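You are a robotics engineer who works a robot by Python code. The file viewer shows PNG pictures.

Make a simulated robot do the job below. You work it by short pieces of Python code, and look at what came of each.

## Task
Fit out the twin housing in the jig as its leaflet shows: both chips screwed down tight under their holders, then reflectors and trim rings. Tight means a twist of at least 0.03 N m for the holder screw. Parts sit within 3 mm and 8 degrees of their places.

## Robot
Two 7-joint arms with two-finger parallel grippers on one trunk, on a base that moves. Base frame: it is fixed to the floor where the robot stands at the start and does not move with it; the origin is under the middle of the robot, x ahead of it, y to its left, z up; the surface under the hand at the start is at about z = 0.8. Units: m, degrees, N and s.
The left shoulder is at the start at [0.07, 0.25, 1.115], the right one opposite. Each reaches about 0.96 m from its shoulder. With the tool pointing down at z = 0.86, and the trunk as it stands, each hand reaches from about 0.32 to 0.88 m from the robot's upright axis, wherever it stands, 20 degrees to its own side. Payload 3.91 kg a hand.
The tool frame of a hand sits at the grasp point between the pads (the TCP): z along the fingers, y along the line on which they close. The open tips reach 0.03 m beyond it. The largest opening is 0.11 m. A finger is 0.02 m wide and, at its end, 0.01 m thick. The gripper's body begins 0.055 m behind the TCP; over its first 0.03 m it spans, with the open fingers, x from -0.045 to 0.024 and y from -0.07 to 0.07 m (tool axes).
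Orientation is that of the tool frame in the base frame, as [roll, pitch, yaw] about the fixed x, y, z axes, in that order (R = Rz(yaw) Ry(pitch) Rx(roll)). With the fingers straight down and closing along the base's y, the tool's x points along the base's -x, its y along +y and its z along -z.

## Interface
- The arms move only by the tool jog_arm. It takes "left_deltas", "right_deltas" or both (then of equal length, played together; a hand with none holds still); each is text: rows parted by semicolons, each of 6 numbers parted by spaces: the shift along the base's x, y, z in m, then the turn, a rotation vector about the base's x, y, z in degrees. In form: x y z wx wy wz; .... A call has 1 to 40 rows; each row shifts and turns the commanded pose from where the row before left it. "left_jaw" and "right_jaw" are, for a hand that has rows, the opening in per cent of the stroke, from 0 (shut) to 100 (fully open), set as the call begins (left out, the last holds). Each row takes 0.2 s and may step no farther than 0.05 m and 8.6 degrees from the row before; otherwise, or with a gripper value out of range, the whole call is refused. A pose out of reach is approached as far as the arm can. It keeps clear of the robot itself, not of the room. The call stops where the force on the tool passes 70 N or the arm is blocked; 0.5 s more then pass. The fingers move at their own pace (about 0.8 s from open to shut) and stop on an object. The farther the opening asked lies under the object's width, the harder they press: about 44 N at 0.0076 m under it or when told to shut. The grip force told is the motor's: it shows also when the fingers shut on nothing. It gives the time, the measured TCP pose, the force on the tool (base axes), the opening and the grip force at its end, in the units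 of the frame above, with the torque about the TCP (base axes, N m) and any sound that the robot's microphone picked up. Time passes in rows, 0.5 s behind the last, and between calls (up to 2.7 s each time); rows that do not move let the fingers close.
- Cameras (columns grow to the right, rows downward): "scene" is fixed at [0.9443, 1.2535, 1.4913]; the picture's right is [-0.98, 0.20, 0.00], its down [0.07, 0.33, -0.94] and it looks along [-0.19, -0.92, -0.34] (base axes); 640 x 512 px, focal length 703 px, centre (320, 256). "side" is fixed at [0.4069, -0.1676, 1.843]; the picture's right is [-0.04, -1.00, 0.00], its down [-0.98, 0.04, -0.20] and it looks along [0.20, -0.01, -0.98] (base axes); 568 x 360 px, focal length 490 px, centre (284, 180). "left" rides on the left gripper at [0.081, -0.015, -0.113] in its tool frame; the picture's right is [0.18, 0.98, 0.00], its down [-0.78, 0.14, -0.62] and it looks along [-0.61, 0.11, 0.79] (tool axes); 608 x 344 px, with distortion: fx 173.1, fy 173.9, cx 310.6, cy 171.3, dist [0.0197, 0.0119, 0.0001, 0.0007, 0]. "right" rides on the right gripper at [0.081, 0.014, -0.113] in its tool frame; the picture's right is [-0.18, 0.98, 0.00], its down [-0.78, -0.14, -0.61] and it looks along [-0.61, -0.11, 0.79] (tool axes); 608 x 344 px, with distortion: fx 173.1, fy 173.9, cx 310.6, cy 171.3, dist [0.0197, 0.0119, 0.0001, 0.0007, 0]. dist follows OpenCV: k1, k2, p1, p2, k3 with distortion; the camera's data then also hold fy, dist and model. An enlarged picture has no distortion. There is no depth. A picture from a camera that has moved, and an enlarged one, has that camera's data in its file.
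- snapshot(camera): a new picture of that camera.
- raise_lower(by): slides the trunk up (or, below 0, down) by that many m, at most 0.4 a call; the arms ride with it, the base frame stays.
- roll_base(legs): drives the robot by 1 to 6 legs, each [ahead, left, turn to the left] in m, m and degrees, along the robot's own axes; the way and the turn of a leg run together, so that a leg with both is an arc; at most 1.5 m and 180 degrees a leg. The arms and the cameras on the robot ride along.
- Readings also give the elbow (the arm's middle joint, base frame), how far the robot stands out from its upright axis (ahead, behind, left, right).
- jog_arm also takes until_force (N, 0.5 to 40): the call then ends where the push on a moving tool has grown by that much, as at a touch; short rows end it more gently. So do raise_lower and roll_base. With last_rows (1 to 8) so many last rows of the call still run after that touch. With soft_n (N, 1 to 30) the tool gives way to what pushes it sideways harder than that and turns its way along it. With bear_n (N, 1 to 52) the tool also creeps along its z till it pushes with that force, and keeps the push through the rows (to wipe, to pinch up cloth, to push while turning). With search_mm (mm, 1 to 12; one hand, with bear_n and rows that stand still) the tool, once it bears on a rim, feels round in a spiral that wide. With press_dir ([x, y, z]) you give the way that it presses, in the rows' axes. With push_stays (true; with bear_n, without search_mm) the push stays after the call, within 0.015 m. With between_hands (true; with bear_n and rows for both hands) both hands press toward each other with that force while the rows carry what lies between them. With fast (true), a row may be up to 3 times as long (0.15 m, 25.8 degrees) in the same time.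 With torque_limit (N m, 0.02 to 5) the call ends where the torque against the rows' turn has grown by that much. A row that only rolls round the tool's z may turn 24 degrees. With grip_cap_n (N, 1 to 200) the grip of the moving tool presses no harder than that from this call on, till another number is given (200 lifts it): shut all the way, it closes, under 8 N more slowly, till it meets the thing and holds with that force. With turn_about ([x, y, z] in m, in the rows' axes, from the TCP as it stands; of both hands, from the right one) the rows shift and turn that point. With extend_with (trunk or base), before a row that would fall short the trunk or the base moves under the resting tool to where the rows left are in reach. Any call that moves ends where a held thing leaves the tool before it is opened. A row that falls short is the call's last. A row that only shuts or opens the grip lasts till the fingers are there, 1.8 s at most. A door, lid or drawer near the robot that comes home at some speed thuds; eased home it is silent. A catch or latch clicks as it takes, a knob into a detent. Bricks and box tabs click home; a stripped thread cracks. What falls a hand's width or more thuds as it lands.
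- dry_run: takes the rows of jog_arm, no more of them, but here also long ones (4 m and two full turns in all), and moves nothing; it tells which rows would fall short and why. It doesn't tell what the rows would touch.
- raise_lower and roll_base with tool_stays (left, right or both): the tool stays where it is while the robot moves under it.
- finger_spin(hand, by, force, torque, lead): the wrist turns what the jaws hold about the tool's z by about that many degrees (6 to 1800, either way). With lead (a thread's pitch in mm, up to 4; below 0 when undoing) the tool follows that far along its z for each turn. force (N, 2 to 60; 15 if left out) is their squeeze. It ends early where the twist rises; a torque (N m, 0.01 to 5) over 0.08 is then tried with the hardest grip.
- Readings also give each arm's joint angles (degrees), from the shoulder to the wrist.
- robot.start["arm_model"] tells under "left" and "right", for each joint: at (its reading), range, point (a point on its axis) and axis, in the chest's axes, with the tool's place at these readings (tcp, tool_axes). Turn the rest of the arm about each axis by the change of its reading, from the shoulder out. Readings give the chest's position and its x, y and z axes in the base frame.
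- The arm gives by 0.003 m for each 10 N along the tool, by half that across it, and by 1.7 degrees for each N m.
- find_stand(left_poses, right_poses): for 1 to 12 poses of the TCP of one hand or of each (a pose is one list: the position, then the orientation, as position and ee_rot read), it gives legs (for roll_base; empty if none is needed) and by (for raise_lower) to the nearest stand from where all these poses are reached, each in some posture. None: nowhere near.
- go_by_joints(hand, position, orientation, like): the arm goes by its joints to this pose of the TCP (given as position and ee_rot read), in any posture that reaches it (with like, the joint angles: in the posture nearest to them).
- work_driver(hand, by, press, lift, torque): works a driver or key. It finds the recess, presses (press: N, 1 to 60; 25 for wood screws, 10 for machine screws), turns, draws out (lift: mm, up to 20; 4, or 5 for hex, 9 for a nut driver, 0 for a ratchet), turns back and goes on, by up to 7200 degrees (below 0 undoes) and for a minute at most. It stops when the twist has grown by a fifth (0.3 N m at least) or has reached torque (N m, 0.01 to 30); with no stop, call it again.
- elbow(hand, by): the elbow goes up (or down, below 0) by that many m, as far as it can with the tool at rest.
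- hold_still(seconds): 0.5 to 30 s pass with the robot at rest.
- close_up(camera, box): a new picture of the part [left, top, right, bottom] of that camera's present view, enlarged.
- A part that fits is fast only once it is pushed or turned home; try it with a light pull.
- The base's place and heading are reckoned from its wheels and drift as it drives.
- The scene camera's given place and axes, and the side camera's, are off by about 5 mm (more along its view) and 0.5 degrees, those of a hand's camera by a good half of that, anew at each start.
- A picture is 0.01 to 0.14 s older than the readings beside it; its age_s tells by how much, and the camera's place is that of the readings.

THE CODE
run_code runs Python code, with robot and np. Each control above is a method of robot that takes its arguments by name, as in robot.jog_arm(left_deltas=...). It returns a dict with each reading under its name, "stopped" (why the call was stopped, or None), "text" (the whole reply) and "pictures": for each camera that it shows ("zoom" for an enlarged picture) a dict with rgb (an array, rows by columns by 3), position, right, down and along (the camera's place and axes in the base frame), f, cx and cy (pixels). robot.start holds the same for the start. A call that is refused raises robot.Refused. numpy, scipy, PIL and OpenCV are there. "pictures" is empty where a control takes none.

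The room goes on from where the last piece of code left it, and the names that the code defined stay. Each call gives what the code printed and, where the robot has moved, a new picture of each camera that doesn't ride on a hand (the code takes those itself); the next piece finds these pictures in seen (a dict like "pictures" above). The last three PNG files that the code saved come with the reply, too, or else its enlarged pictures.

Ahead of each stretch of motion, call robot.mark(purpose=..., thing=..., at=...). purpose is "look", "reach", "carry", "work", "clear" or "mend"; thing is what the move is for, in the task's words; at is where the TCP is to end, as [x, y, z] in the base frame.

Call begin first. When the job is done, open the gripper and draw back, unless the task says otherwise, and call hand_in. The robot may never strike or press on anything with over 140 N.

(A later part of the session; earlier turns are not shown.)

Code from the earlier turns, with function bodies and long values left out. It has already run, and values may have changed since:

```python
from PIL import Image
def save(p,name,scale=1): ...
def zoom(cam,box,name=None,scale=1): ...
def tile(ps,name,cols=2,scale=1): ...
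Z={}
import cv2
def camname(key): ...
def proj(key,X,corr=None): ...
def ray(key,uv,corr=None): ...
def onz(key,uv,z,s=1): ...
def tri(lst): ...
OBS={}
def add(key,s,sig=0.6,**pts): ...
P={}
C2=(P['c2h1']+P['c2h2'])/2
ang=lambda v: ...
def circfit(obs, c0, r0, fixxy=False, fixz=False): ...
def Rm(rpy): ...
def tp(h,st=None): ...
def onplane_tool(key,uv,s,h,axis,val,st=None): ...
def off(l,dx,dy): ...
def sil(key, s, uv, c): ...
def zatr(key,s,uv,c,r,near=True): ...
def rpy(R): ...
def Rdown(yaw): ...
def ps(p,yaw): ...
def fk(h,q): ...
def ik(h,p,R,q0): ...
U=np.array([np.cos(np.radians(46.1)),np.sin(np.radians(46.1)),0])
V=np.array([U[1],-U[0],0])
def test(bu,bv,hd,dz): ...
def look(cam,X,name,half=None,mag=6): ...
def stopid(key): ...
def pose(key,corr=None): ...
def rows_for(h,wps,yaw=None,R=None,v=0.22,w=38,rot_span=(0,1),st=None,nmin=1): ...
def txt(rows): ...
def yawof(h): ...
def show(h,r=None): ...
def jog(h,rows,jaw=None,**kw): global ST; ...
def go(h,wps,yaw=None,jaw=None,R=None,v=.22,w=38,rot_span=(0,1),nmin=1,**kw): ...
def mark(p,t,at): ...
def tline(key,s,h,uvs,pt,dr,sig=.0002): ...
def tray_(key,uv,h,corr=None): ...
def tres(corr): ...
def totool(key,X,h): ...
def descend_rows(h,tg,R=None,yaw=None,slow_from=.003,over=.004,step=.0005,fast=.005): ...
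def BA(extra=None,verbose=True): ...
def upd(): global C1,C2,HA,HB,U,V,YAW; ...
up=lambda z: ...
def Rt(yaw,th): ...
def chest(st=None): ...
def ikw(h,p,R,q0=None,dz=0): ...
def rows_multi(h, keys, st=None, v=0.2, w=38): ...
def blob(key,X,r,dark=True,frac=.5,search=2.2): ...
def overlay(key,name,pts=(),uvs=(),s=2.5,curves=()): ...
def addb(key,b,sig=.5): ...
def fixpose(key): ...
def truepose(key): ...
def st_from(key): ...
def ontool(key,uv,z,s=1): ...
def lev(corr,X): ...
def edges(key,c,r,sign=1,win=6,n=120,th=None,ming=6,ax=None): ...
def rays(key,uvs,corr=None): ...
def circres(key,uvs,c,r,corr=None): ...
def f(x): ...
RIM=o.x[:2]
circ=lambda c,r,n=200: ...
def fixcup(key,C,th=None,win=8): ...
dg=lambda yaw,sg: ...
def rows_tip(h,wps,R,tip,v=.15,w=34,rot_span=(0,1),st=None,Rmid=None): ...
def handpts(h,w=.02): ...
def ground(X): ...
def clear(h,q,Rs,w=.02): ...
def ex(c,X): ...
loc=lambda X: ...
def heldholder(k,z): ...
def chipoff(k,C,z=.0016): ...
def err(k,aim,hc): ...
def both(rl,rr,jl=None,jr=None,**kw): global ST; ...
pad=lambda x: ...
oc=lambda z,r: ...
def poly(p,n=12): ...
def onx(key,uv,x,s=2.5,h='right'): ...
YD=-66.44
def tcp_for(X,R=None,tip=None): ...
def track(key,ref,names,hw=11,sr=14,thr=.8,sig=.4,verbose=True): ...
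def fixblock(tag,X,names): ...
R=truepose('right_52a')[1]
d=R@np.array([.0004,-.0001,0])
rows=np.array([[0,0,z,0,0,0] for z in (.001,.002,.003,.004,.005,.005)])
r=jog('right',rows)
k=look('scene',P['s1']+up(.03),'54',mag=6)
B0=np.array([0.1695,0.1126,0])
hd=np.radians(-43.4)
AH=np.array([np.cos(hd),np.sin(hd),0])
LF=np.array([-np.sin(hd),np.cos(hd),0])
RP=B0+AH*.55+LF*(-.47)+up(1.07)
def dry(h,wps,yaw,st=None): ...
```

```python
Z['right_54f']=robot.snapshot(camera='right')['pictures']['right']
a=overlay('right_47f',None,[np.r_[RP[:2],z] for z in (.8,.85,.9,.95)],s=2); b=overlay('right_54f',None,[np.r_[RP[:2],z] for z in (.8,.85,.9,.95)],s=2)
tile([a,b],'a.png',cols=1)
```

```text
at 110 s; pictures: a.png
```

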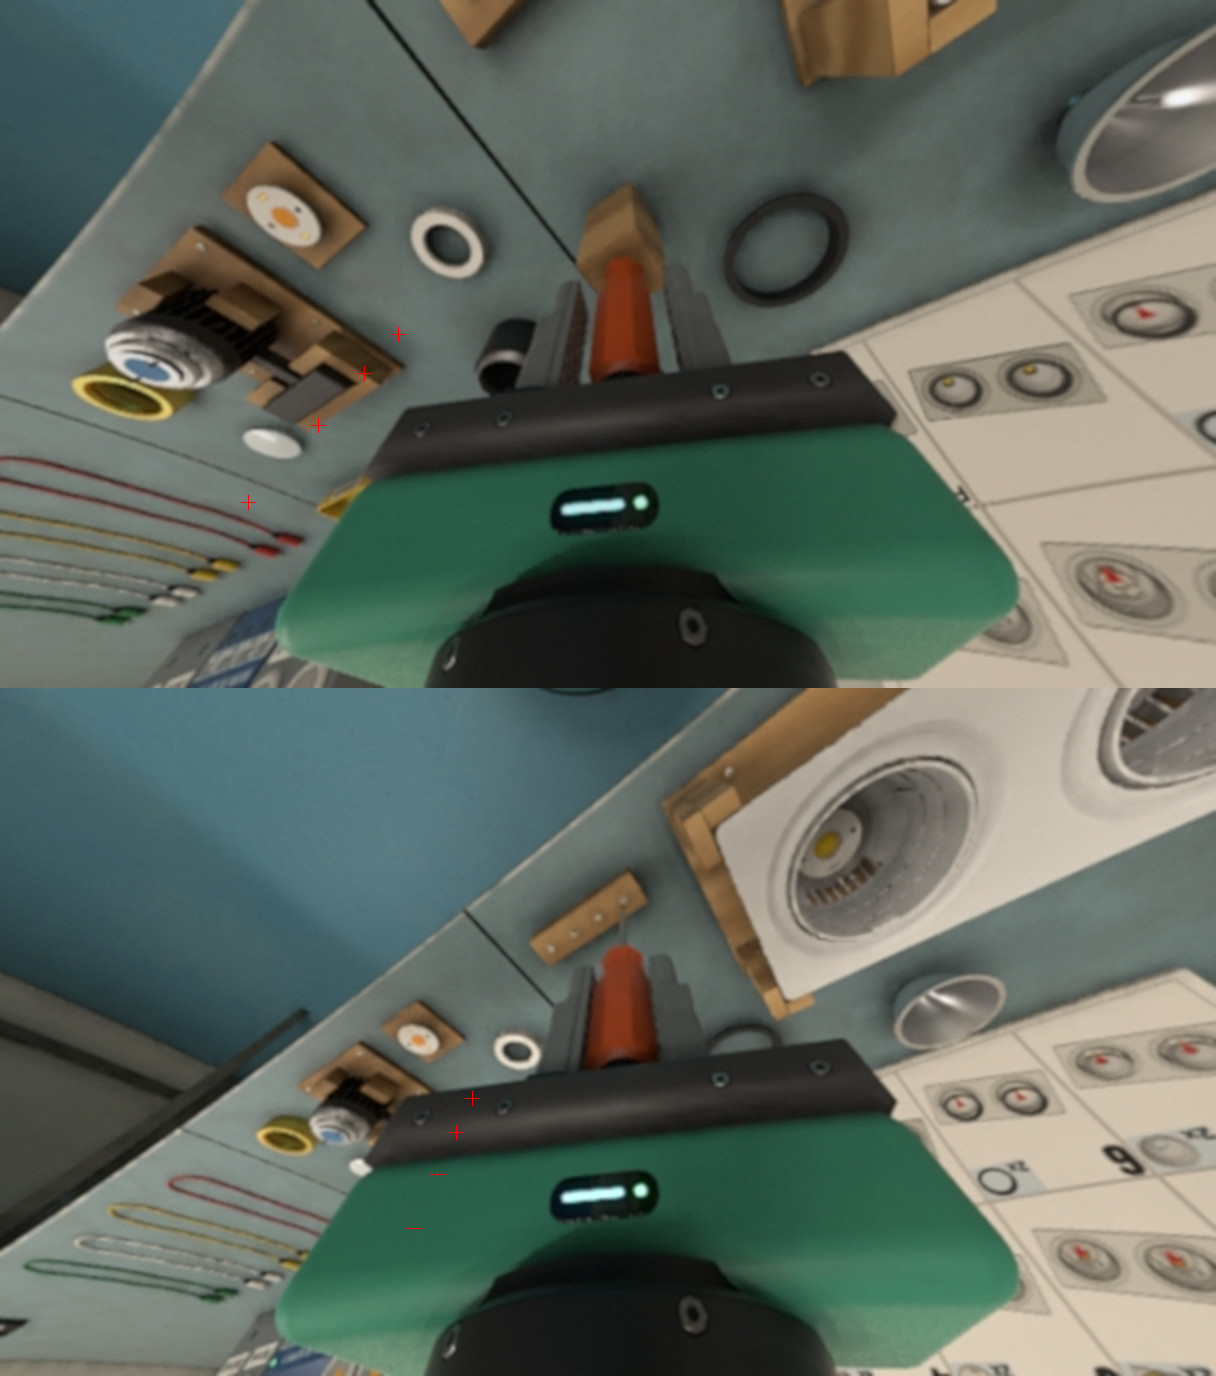

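```python
print(tri([('right_47f',(149/2,366/2)),('right_54f',(333/2,445/2))]))
RP[2]=1.08
pr=tp('right')[0]
rr=rows_for('right',[pr+up(.045)+(RP-pr)*np.array([.12,.12,0]),pr+(RP-pr)*np.array([.5,.5,.92]),RP],yaw=YD)
YH2=-113.4; YH1=36.6; XS=-.0025; ZT=.0312
def tcpL(X,yaw,xs=XS,z=ZT): return np.array(X)-Rdown(yaw)@np.array([xs,0,z])
T=tcpL(P['s1']+up(.005),YH2); pl=tp('left')[0]
rl=rows_for('left',[np.r_[(pl+(T-pl)*.5)[:2],1.0],np.r_[(pl+(T-pl)*.9)[:2],.955],T+up(.035),T],yaw=YH2,rot_span=(0,.85))
print(len(rl),len(rr))
n=max(len(rl),len(rr)); pad=lambda x:np.r_[x,np.zeros((n-len(x),6))]
d=robot.dry_run(left_deltas=txt(pad(rl)),right_deltas=txt(pad(rr))); print(d['text'][:500])
q=pl+np.cumsum(rl[:,:3],0); print(q.round(3))
```

```text
[ 0.1292 -0.6102  0.866 ]
18 11
every row is in reach
[[ 0.804 -0.161  1.048]
 [ 0.785 -0.168  1.044]
 [ 0.762 -0.176  1.039]
 [ 0.735 -0.186  1.033]
 [ 0.705 -0.197  1.026]
 [ 0.672 -0.209  1.018]
 [ 0.638 -0.221  1.01 ]
 [ 0.602 -0.234  1.002]
 [ 0.565 -0.248  0.994]
 [ 0.526 -0.262  0.986]
 [ 0.489 -0.276  0.979]
 [ 0.454 -0.289  0.97 ]
 [ 0.426 -0.299  0.959]
 [ 0.402 -0.308  0.943]
 [ 0.381 -0.315  0.919]
 [ 0.373 -0.318  0.896]
 [ 0.373 -0.318  0.876]
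 [ 0.373 -0.318  0.86 ]]
at 110 s; pictures: scene, side
```

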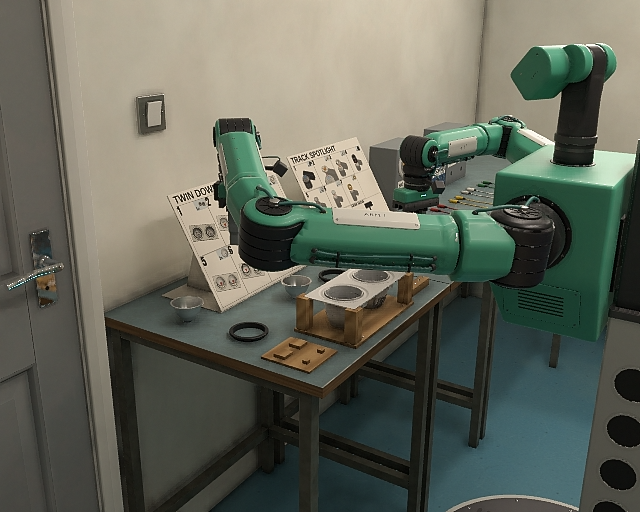

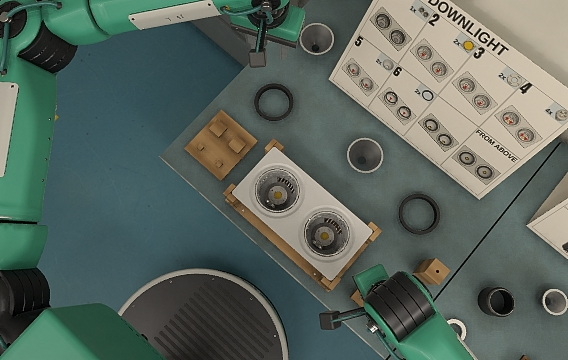

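```python
mark('reach','holder screw',T)
r=both(rl,rr,jl=.015)
k=look('left',P['s1'],'55a',mag=6); overlay(k,'a.png',[P[n] for n in ['s1','s2','s3','s4','bA','bB','bC','bD']])
k=look('left',P['s1'],'55b',mag=2.5); overlay(k,'b.png',[P[n] for n in ['s1','s2','s3','s4','bA','bB','bC','bD','q1','q3','q4','q6','db2','db3','db1','db4','db5']])
```

```text
left t 114.8 p [0.3746, -0.319, 0.8594] rot [179.8, 0.1, 66.8] yaw -113.2 F [0.8, -0.5, 0.6] M [0.0, -0.01, 0.04] w 0.0154 0.1 q [82.7, -4.7, -92.2, 91.7, -97.8, 88.5, -153.0] stopped: None []
right t 114.8 p [0.2471, -0.6073, 1.0814] rot [179.9, -0.2, 113.4] yaw -66.6 F [-0.1, 0.3, 0.1] M [0.0, 0.03, 0.0] w 0.0247 44.4 q [105.7, 68.9, -86.4, 95.5, -82.3, 107.3, -128.9] stopped: None []
at 115 s; pictures: scene, side, a.png, b.png
```

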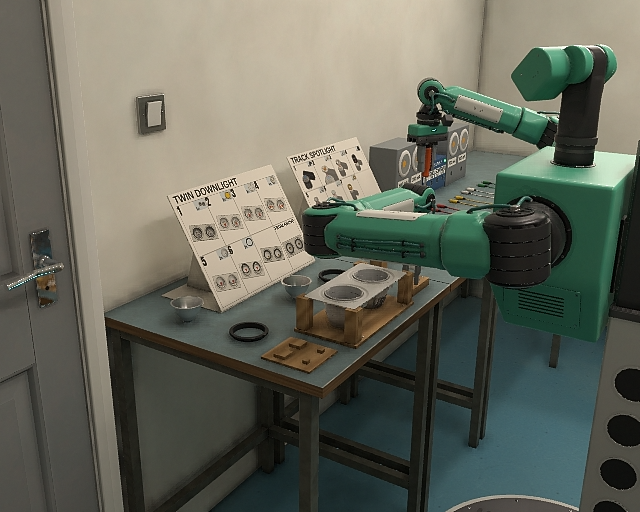

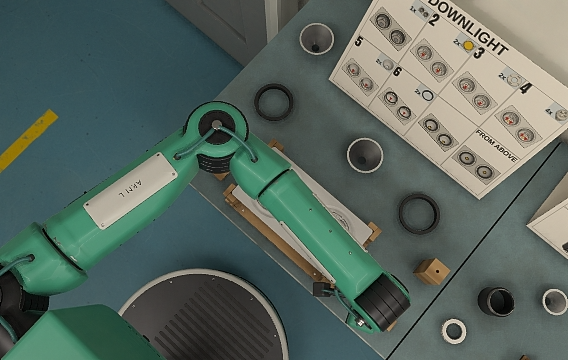

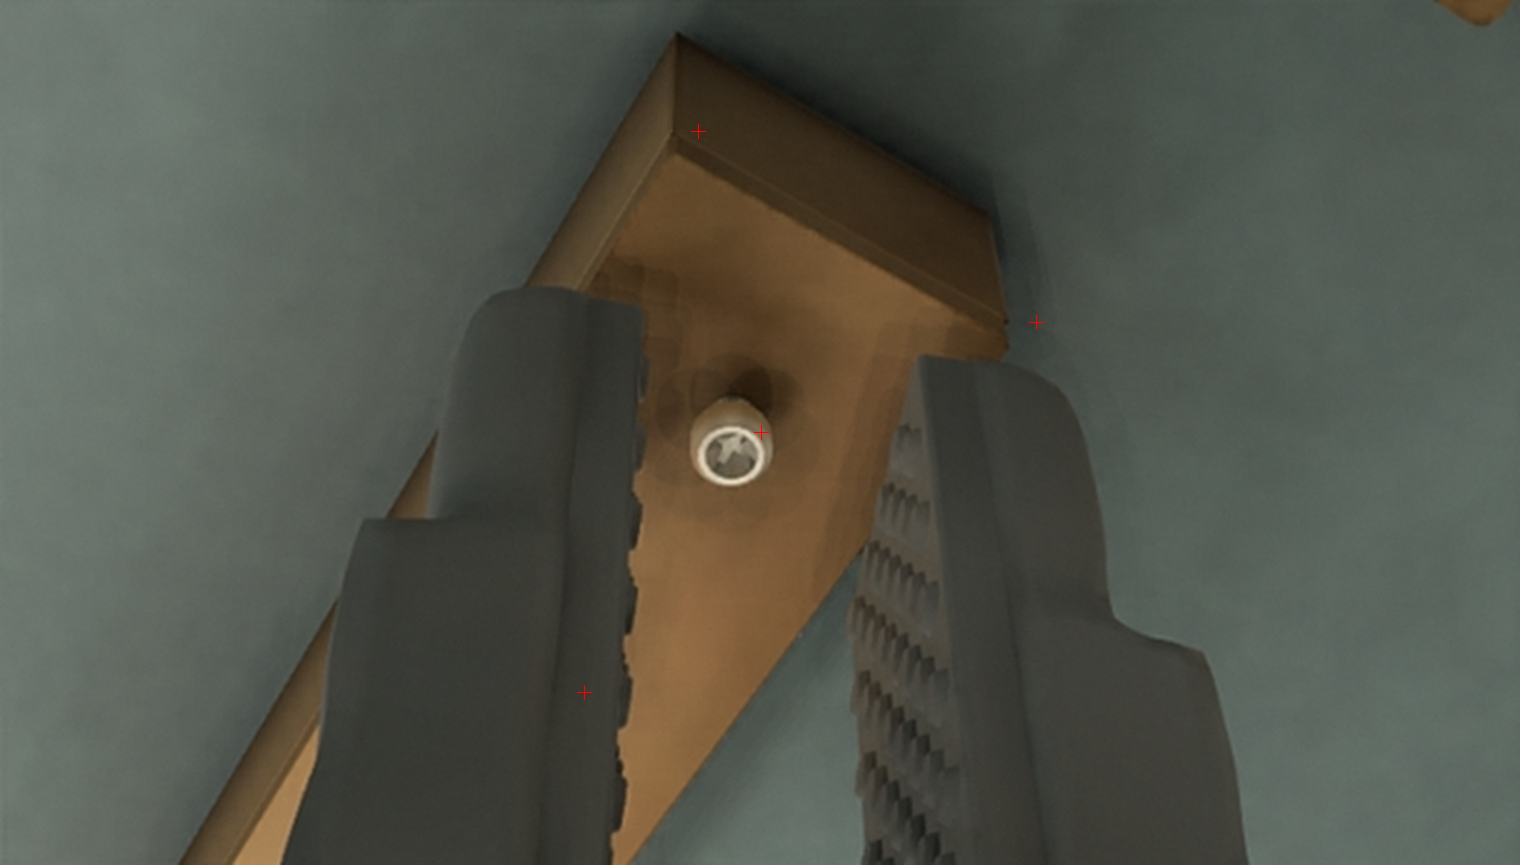

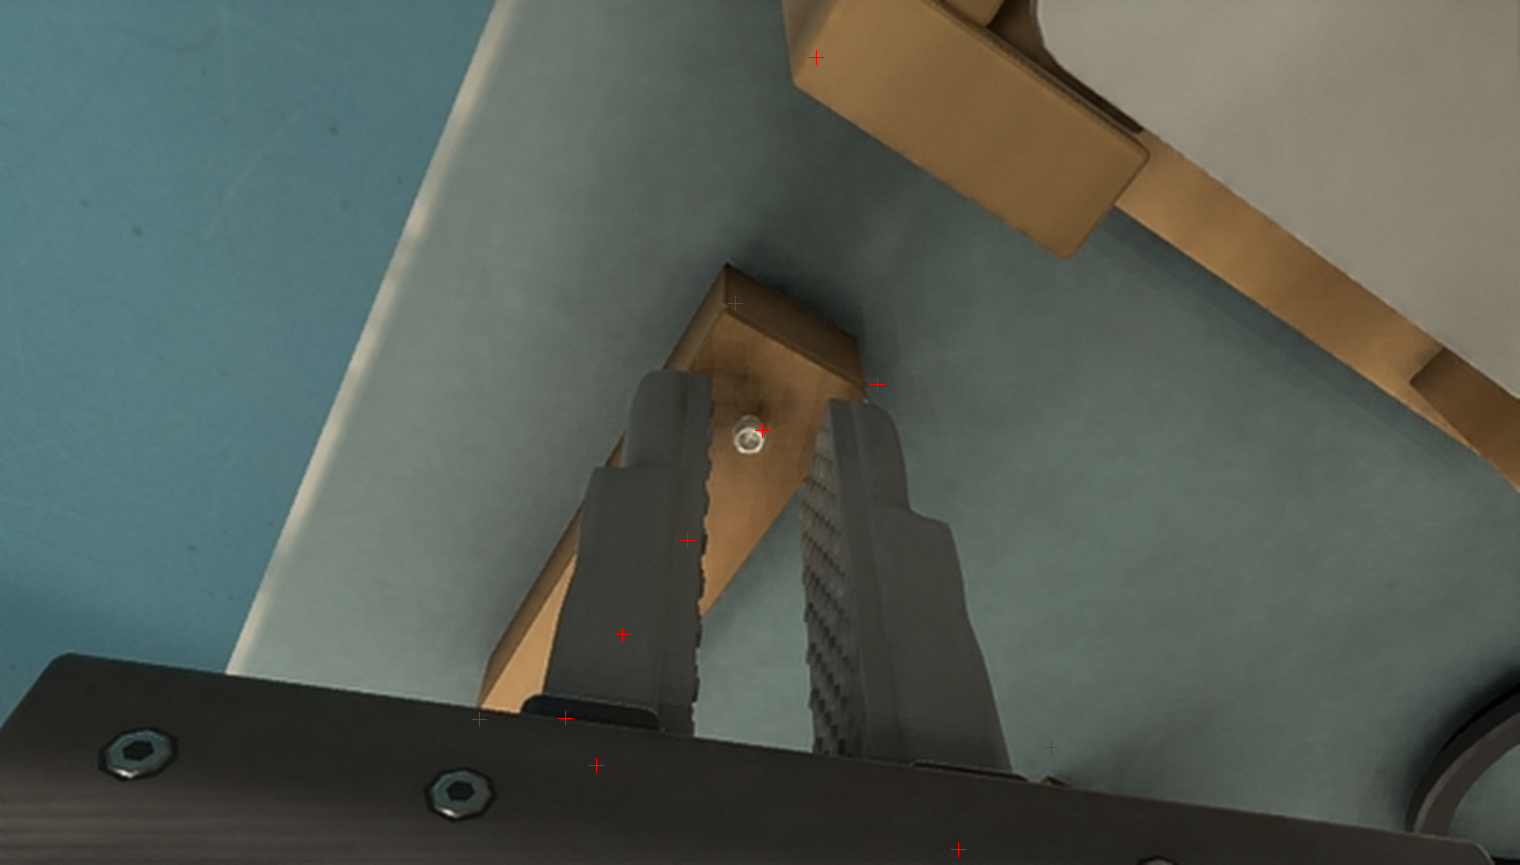

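```python
add('left_55a',2.5,s1=(731,456),bA=(677,151),bB=(1009,348),bA0=(678,33),bB0=(989,213))
add('left_55b',2.5,q6=(794,82))
add('right_51a',2.5,bA0=(820,185),bB0=(959,441))
add('side_50s',2.2,bA0=(361,281),bB0=(468,154))
s=BA(ex); upd()
print({k:(P[k]*1000).round(1).tolist() for k in ['s1','s2','s3','s4','bA','bB','bA0','bB0','q6']})
print(truepose('left_55a')[0],rpy(truepose('left_55a')[1]),totool('left_55a',P['s1'],'left')*1000)
k=look('scene',P['s1']+up(.02),'55',mag=6)
p,R=truepose('left_55a'); w=.0077
fc=lambda y0,y1,z:np.array([p+R@np.array(c) for c in [(-.01,y0,z),(.01,y0,z),(.01,y1,z),(-.01,y1,z),(-.01,y0,z)]])
overlay(k,'a.png',[P['s2'],P['s3']],curves=[poly(fc(w,w+.01,.03)),poly(fc(-w,-w-.01,.03))],s=2)
```

```text
scene [ 4.38  2.28 10.56] [ 0.297  0.434 -0.47 ]
side [2.51 1.18 3.21] [-0.011 -0.046  0.035]
left [-2.2   1.48 -1.44] [-0.041 -0.084 -0.306]
right [-1.37  3.66 -4.02] [ 0.764  0.064 -0.109]
E [3.82 2.34 0.36] [-0.029 -0.004  0.413]
right [-0.11  0.33 -1.5 ] [-0.021 -0.013 -0.046]
right [-0.07 -0.4  -0.5 ] [ 0.048 -0.015  0.   ]
left [ 1.26 -1.17 -0.84] [0.007 0.099 0.004]
left_5b rms 0.63 [('tR', array([ 0.2, -1.6]))]
left_21a rms 0.37 [('hA2', array([1.4, 0.1]))]
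right_51a rms 3.32 [('bB0', array([ -3. , -13.7]))]
C1 [ 0.5858 -0.1606  0.8265] C2 [ 0.4972 -0.2543  0.8265] yaw 46.589008608618286
{'s1': [371.9, -320.7, 823.9], 's2': [355.6, -338.2, 824.0], 's3': [339.3, -355.6, 824.0], 's4': [322.7, -373.1, 823.9], 'bA': [372.3, -302.2, 816.9], 'bB': [390.8, -319.6, 818.7], 'bA0': [372.2, -302.1, 797.3], 'bB0': [391.3, -320.1, 797.5], 'q6': [388.9, -257.9, 882.3]}
[ 0.3733 -0.3183  0.86  ] [179.732    0.0902  66.9708] [-2.7563 -0.5551 36.0871]
at 115 s; pictures: a.png
```

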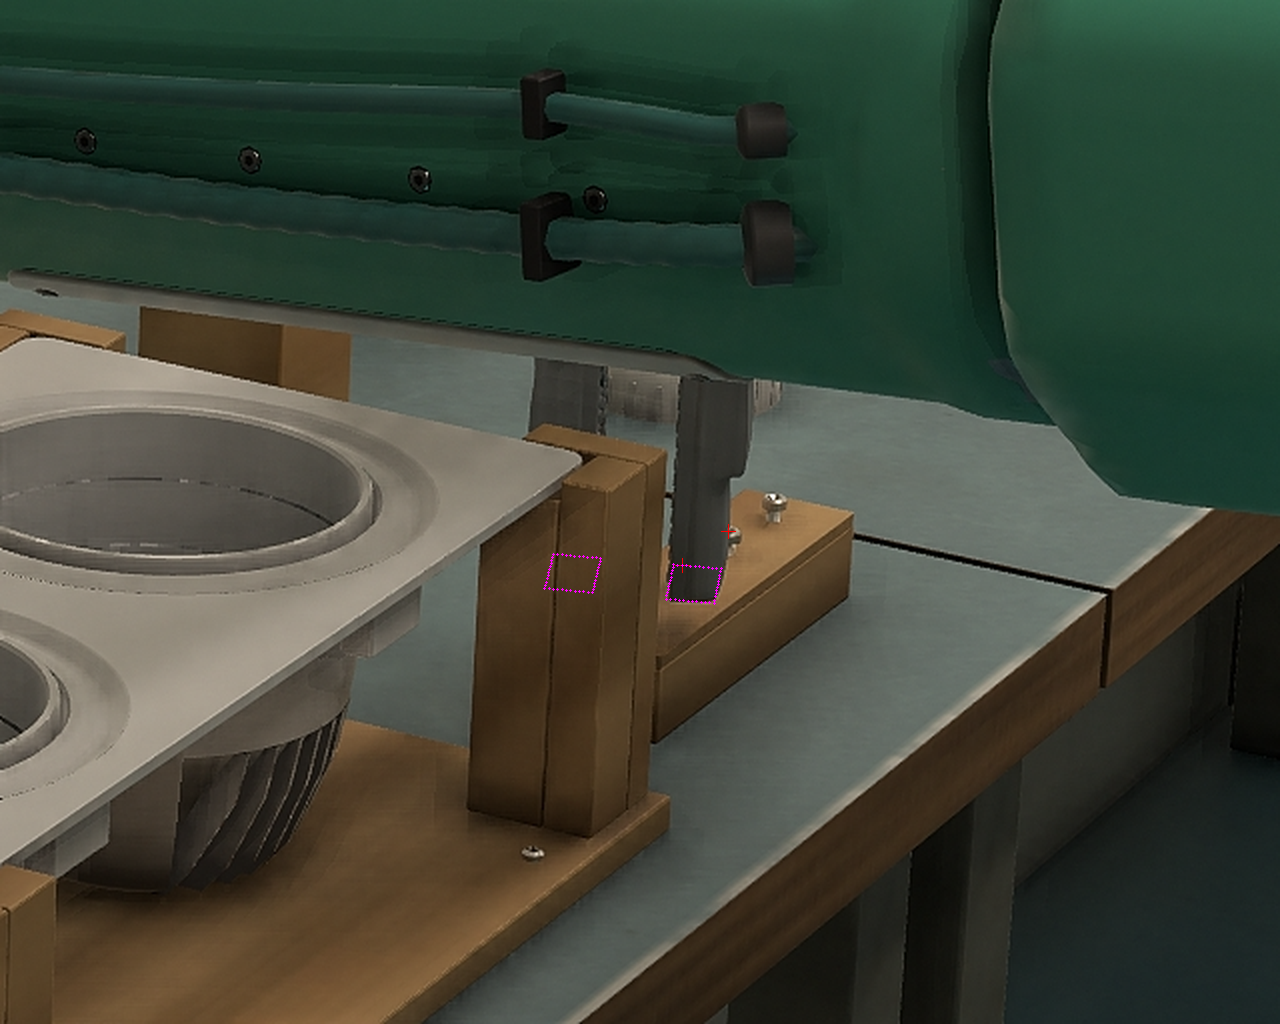

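```python
OBS.pop(('right_51a','bB0')); 
T=tcpL(P['s1']+up(-.0039),YH2); mark('reach','holder screw',T)
rows=rows_for('left',[T],yaw=YH2,st=st_from('left_55a'),nmin=3)
r=jog('left',rows,grip_cap_n=15)
def fixL(tag,X,ref,names,refb=None,namesb=(),magb=2.5):
    k=look('left',X,tag+'a',mag=6); track(k,ref,names,sr=18)
    if refb: k2=look('left',X,tag+'b',mag=magb); track(k2,refb,namesb,hw=10,sr=14,sig=.6)
    fixpose(k); print('in tool',(totool(k,X,'left')*1000).round(2),rpy(truepose(k)[1]).round(2)); return k
k=fixL('56',P['s1'],'left_55a',['s1','bA','bB','bA0','bB0'],'left_55b',['q6']); overlay(k,'a.png',[P[n] for n in ['s1','bA','bB','bA0','bB0']])
```

```text
left t 115.6 p [0.3726, -0.3198, 0.8517] rot [-179.7, 0.1, 66.3] yaw -113.7 F [0.2, 0.5, -0.5] M [0.0, 0.03, 0.02] w 0.0154 0.1 q [82.0, -4.8, -92.7, 91.2, -98.0, 87.9, -153.9] stopped: None []
left_56a {'s1': (0.96, [-0.1, 14.7]), 'bA': (0.97, [1.4, 15.9]), 'bB0': (0.98, [-0.8, 13.5])}
left_56b {}
fix [-0.19 -1.96 -1.07] [ 0.06  0.04 -0.01] max res 1.9
in tool [-2.5  -0.28 28.28] [-179.64    0.06   66.41]
at 116 s; pictures: scene, side, a.png
```

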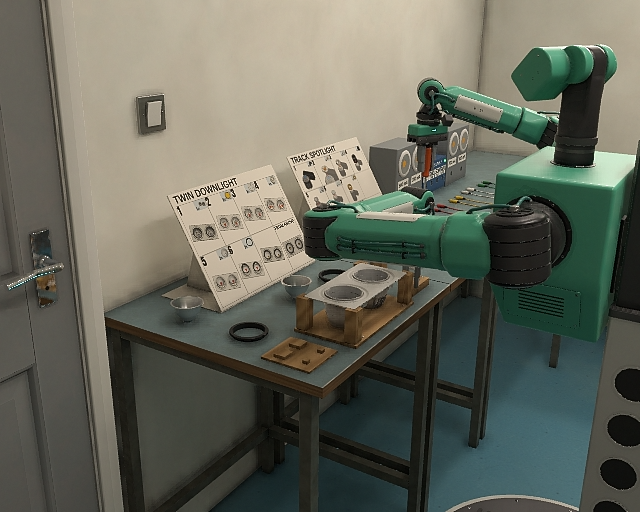

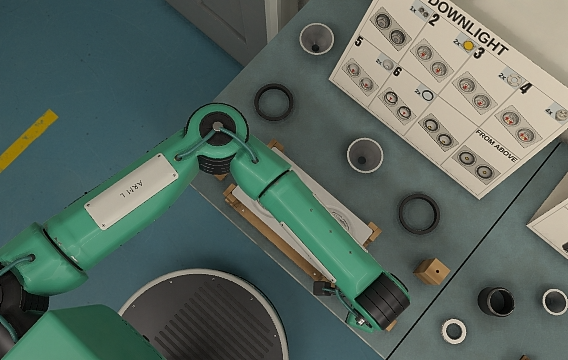

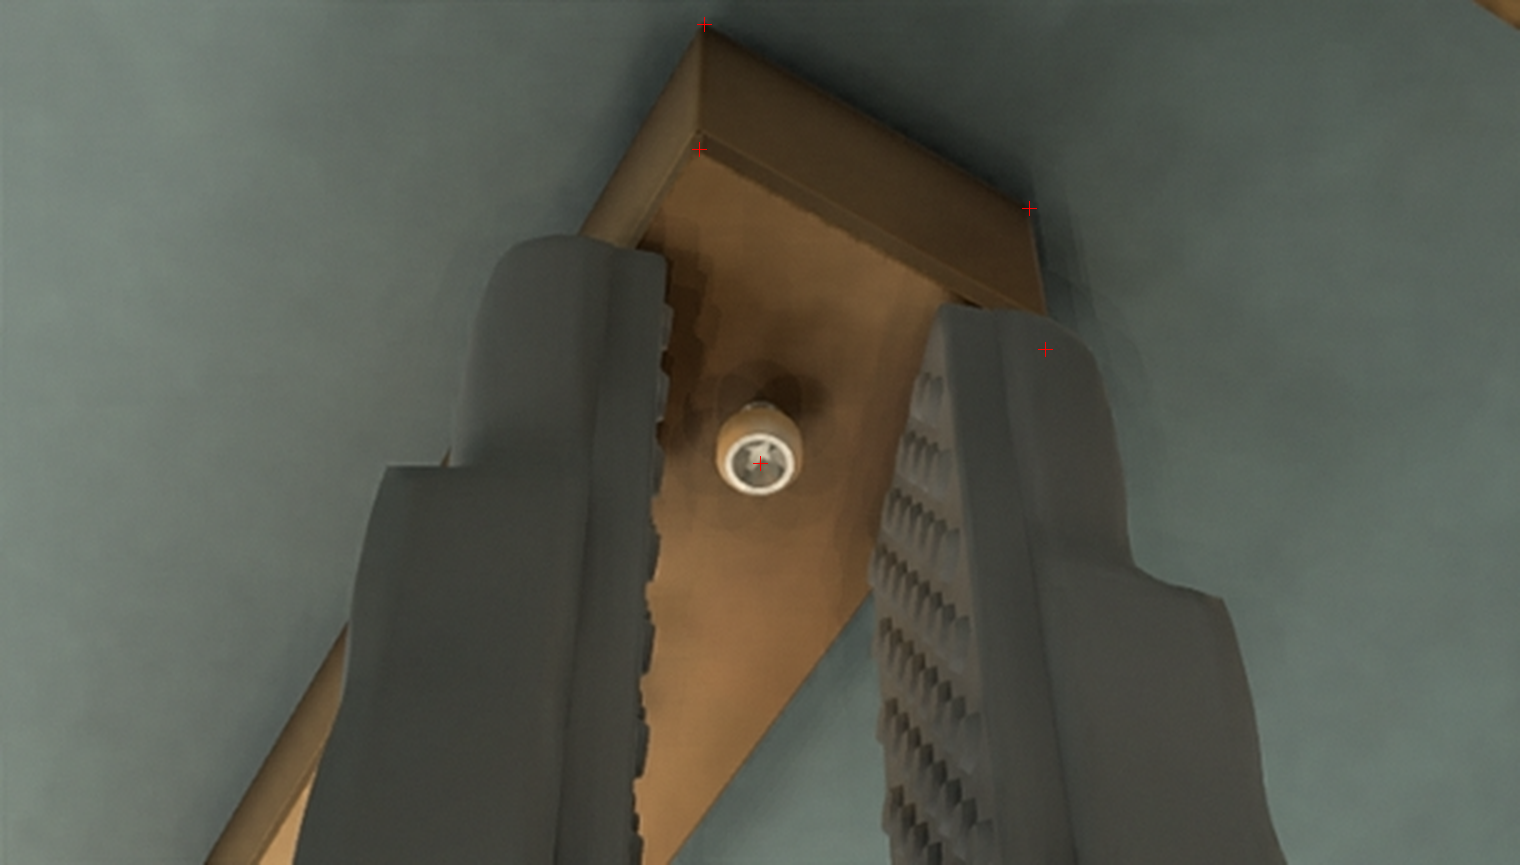

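```python
k=look('scene',P['s1']+up(.02),'56',mag=6)
def fcs(key,w,z=.03):
    p,R=truepose(key); f=lambda y0,y1:poly(np.array([p+R@np.array(c) for c in [(-.01,y0,z),(.01,y0,z),(.01,y1,z),(-.01,y1,z),(-.01,y0,z)]]),8)
    return [f(w,w+.01),f(-w,-w-.01)]
im=overlay(k,None,[P['s2'],P['s3'],P['s4'],P['bD']],curves=fcs('left_56a',.0077),s=6)
save(im[1400:2100,1850:2650],'a.png',1.3)
```

```text
at 116 s; pictures: a.png
```

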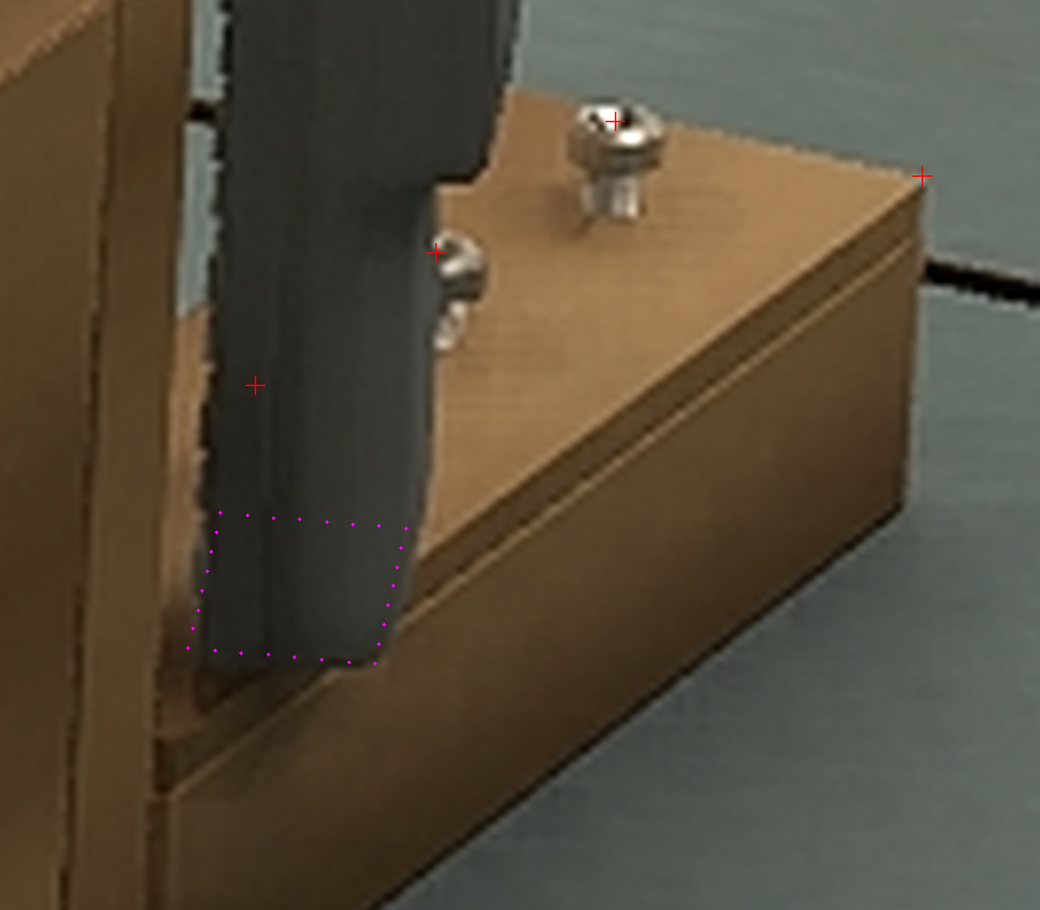

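```python
rows=np.array([[0,0,-.001,0,0,0]]+[[0]*6]*3)
r=jog('left',rows,jaw=0,grip_cap_n=15)
k=fixL('57',P['s1'],'left_55a',['bA','bA0','bB0']); overlay(k,'a.png',[P[n] for n in ['s1','bA','bB','bA0','bB0']])
```

```text
left t 116.5 p [0.3726, -0.32, 0.8505] rot [-179.6, -0.1, 66.4] yaw -113.6 F [0.0, -0.1, 0.6] M [0.0, -0.01, -0.03] w 0.0047 12.3 q [81.9, -4.8, -92.7, 91.0, -97.9, 87.9, -154.0] stopped: None []
left_57a {'bA': (0.93, [-1.5, 5.8]), 'bB0': (0.99, [-4.1, 3.3])}
fix [ 0.09 -0.41 -1.96] [-0.04  0.07  0.08] max res 1.8
in tool [-2.55 -0.25 27.43] [-179.66   -0.09   66.45]
at 117 s; pictures: scene, side, a.png
```

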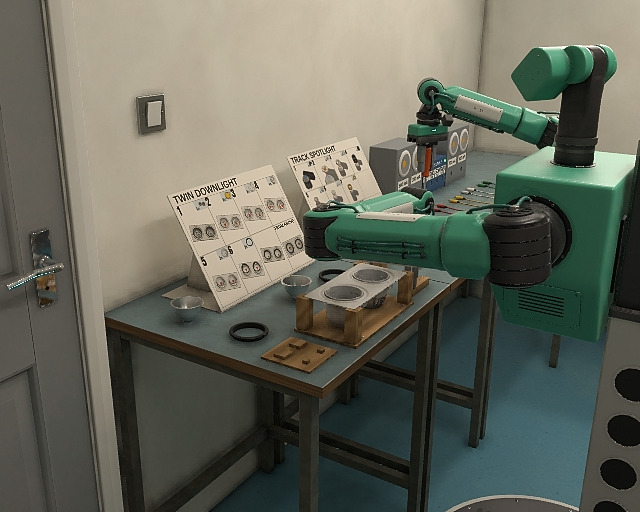

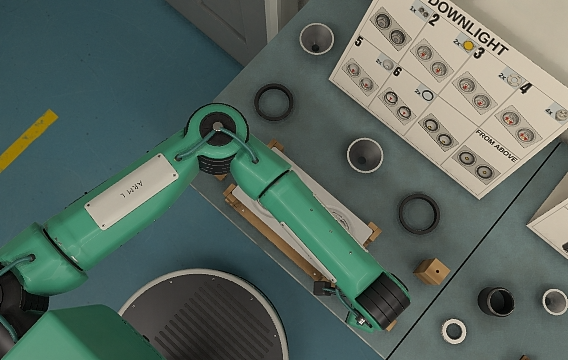

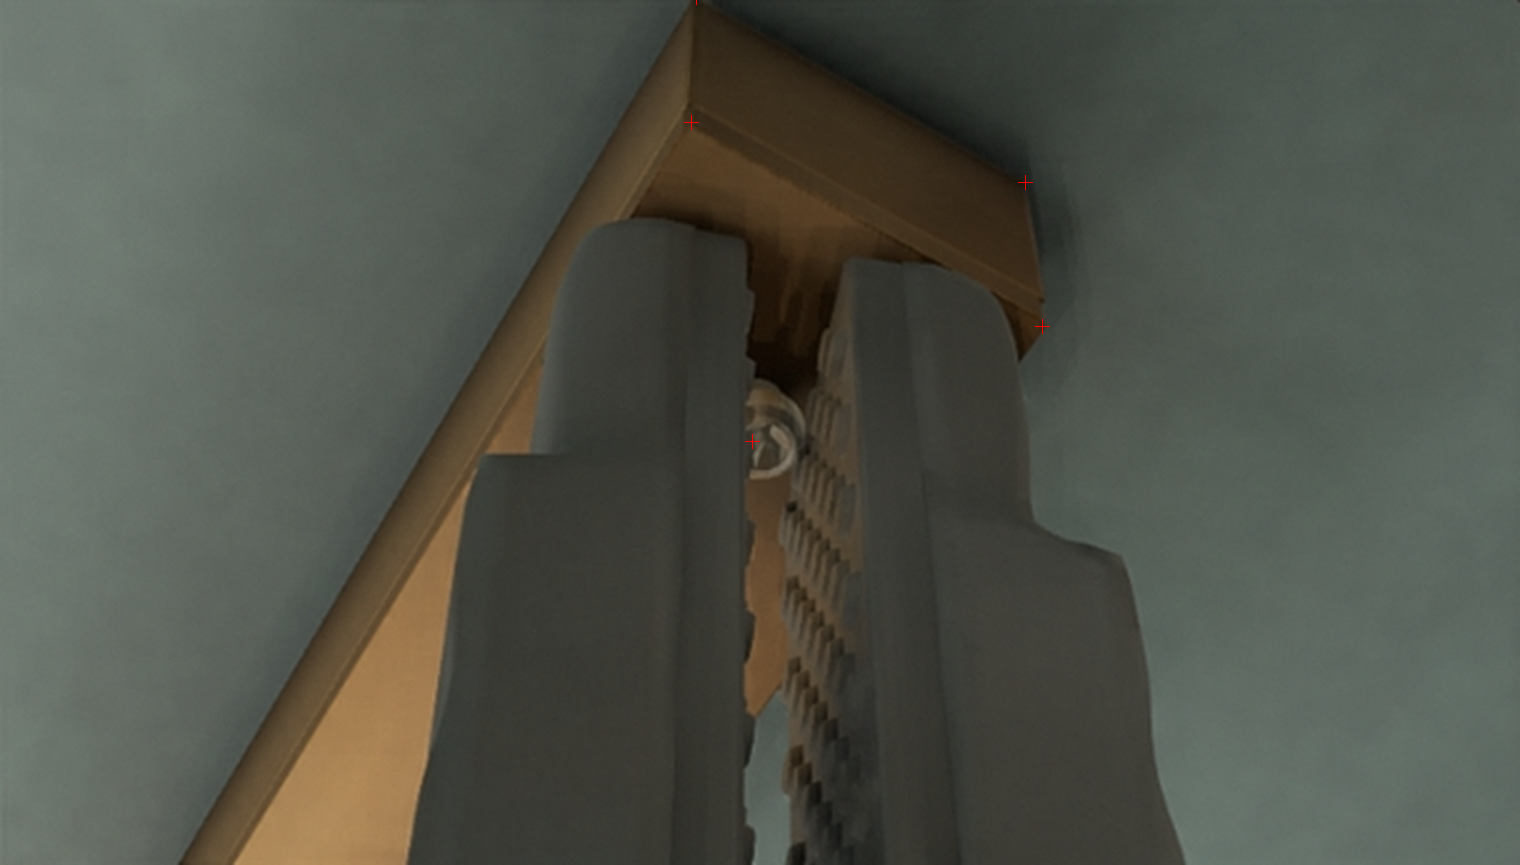

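```python
HT=.0039
def carry_rows(h,p0,T,yaw,st,ztop=.945,lift=.018):
    d=(T-p0)*np.array([1,1,0]); L=np.linalg.norm(d); e=d/L
    wps=[p0+up(lift),np.r_[p0[:2],.905]+e*.002,np.r_[p0[:2],ztop-.008]+e*.022,np.r_[(p0+d*.5)[:2],ztop+.005],np.r_[T[:2],ztop-.008]-e*.022,np.r_[T[:2],.905]-e*.001,T]
    return rows_for(h,wps,yaw=yaw,st=st,v=.2)
H=P['c2h2']+up(HT)
T=tcpL(H,YH2,xs=-.0028,z=.044); p0=truepose('left_57a')[0]
mark('carry','holder screw',tcpL(H,YH2,xs=-.0028,z=.034))
rows=np.r_[[[0,0,.002,0,0,0],[0,0,.005,0,0,0]],carry_rows('left',p0+up(.007),T,YH2,{'left_position':p0+up(.007),'left_ee_rot':st_from('left_57a')['left_ee_rot']})]
print((p0+np.cumsum(rows[:,:3],0)).round(3))
r=jog('left',rows)
k=look('left',H,'58a',mag=6); overlay(k,'a.png',[P['c2h2']+up(HT),P['c2h1']+up(HT)])
k=look('left',H,'58b',mag=2); overlay(k,'b.png',[P['c2h2']+up(HT),P['c2h1']+up(HT)],curves=[circ(C2+up(RIM[0]),RIM[1])])
```

```text
[[ 0.373 -0.319  0.853]
 [ 0.373 -0.319  0.858]
 [ 0.373 -0.319  0.877]
 [ 0.375 -0.318  0.905]
 [ 0.391 -0.31   0.936]
 [ 0.424 -0.294  0.949]
 [ 0.458 -0.277  0.943]
 [ 0.482 -0.266  0.92 ]
 [ 0.487 -0.263  0.893]
 [ 0.488 -0.263  0.874]]
left t 118.9 p [0.4881, -0.2655, 0.8723] rot [179.9, -0.2, 66.2] yaw -113.8 F [0.2, 0.0, -0.7] M [0.01, -0.02, 0.0] w 0.0047 12.9 q [83.0, 12.1, -89.9, 101.4, -97.2, 90.1, -160.9] stopped: None []
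at 119 s; pictures: scene, side, a.png, b.png
```

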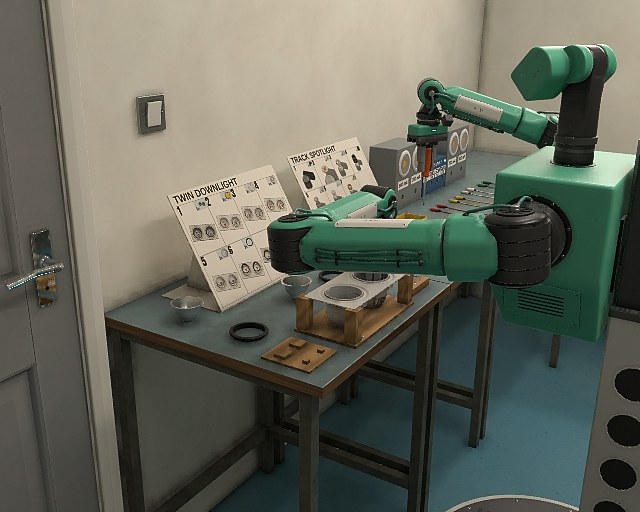

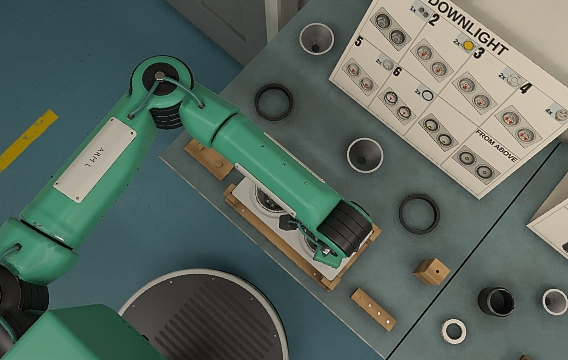

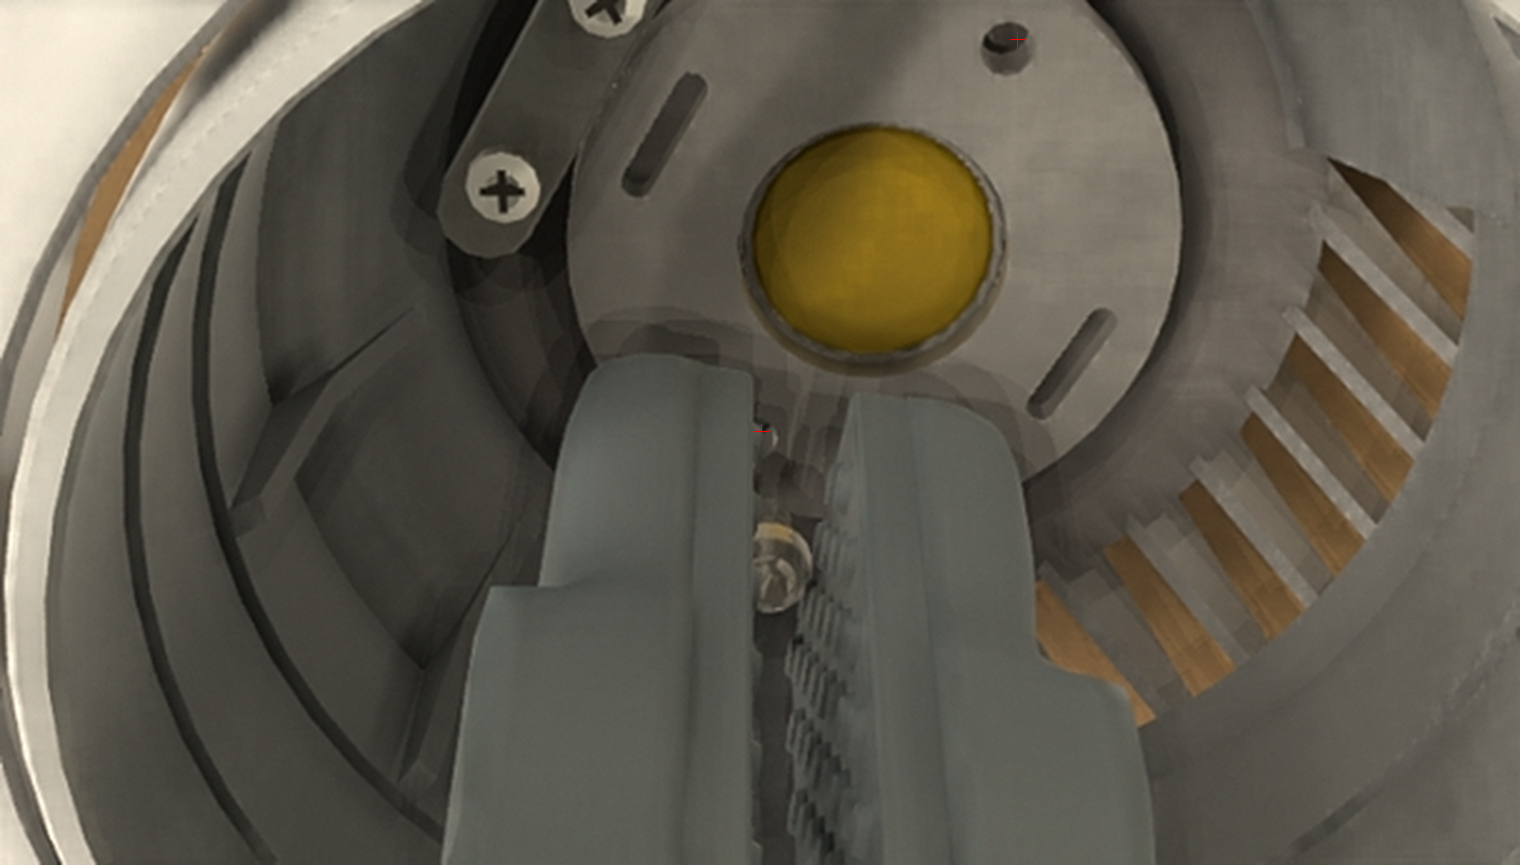

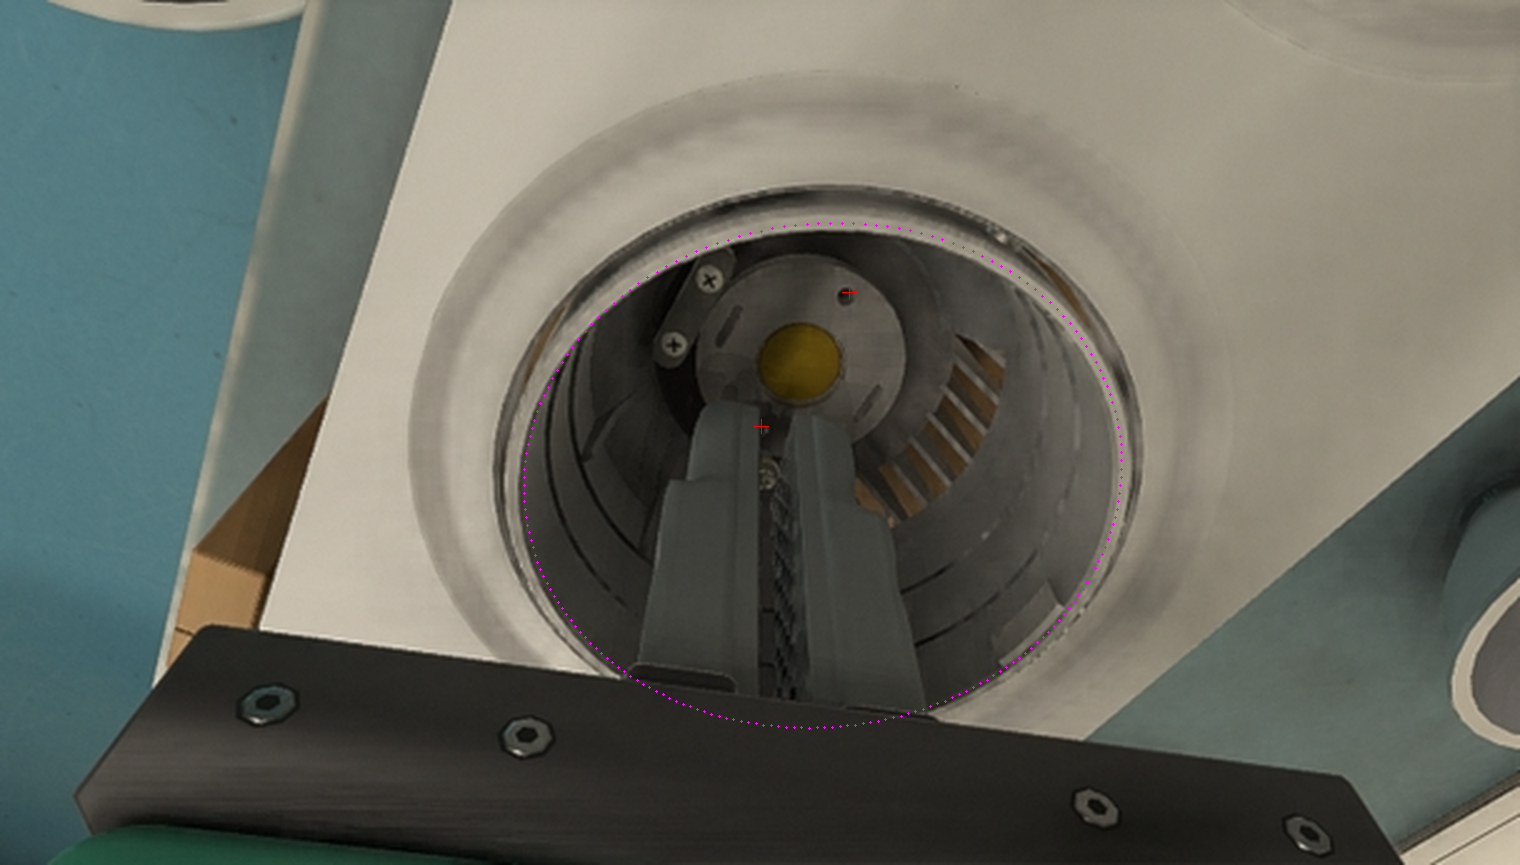

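```python
add('left_58a',2.5,c2s2=(503,190)); add('left_58b',2.5,c2s1=(709,279),c2s2=(674,345))
fixcup('left_58b',C2,th=YH2+np.arange(60,301,4))
def crop(key,name,X=None,uv=None,hw=(50,40),s=12,pts=(),curves=(),gain=1.0,off=0):
    c=np.round(proj(key,X) if uv is None else uv).astype(int); x0,y0=max(c[0]-hw[0],0),max(c[1]-hw[1],0)
    a=np.clip((Z[key]['rgb'][y0:y0+2*hw[1],x0:x0+2*hw[0]].astype(float)-off)*gain,0,255).astype(np.uint8)
    im=np.array(Image.fromarray(a).resize((a.shape[1]*s,a.shape[0]*s),Image.LANCZOS))
    for Xp in pts: u,v=(proj(key,np.array(Xp))-[x0,y0])*s; cv2.drawMarker(im,(int(u),int(v)),(255,0,0),cv2.MARKER_CROSS,14,1)
    for cv_ in curves:
        for q_ in (proj(key,cv_)-[x0,y0])*s: cv2.circle(im,(int(q_[0]),int(q_[1])),2,(255,0,255),-1)
    if name: Image.fromarray(im).save(name)
    print('crop origin',x0,y0,'s',s); return im
p,R=truepose('left_58a'); W=lambda x:p+R@np.array(x)
Hh1=onz('left_58a',(1007,47),P['c2h1'][2]+HT,2.5); print((Hh1-P['c2h1'])@U*1000,(Hh1-P['c2h1'])@V*1000)
print('H in tool',totool('left_58a',H,'left')*1000)
a=crop('left_58a',None,uv=(310,205),hw=(35,50),s=10,gain=1.8,off=20)
b=crop('left_58a',None,uv=(310,205),hw=(35,50),s=10,gain=1.8,off=20,curves=[circ(H,.00155,24),circ(W([-.0028,.0003,.0274]),.002,24),circ(W([-.0028,.0003,.0297]),.0025,24),circ(W([-.0028,.0003,.0357]),.00125,16)])
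tile([a,b],'a.png')
overlay('left_58a','b.png',[H,P['c2h1']+up(HT)],curves=[circ(C2+up(HT),.0185),circ(C2+up(HT),.0083)])
```

```text
fixcup [ 0.72 -0.76  0.22] [ 0.04 -0.03 -0.04] 59 0.28 C in tool [13.09  4.25 46.42] [179.89  -0.24  66.4 ]
0.2384508715510233 -0.24003678423954275
H in tool [-1.4717 -0.9804 42.4601]
crop origin 275 155 s 10
crop origin 275 155 s 10
at 119 s; pictures: a.png, b.png
```

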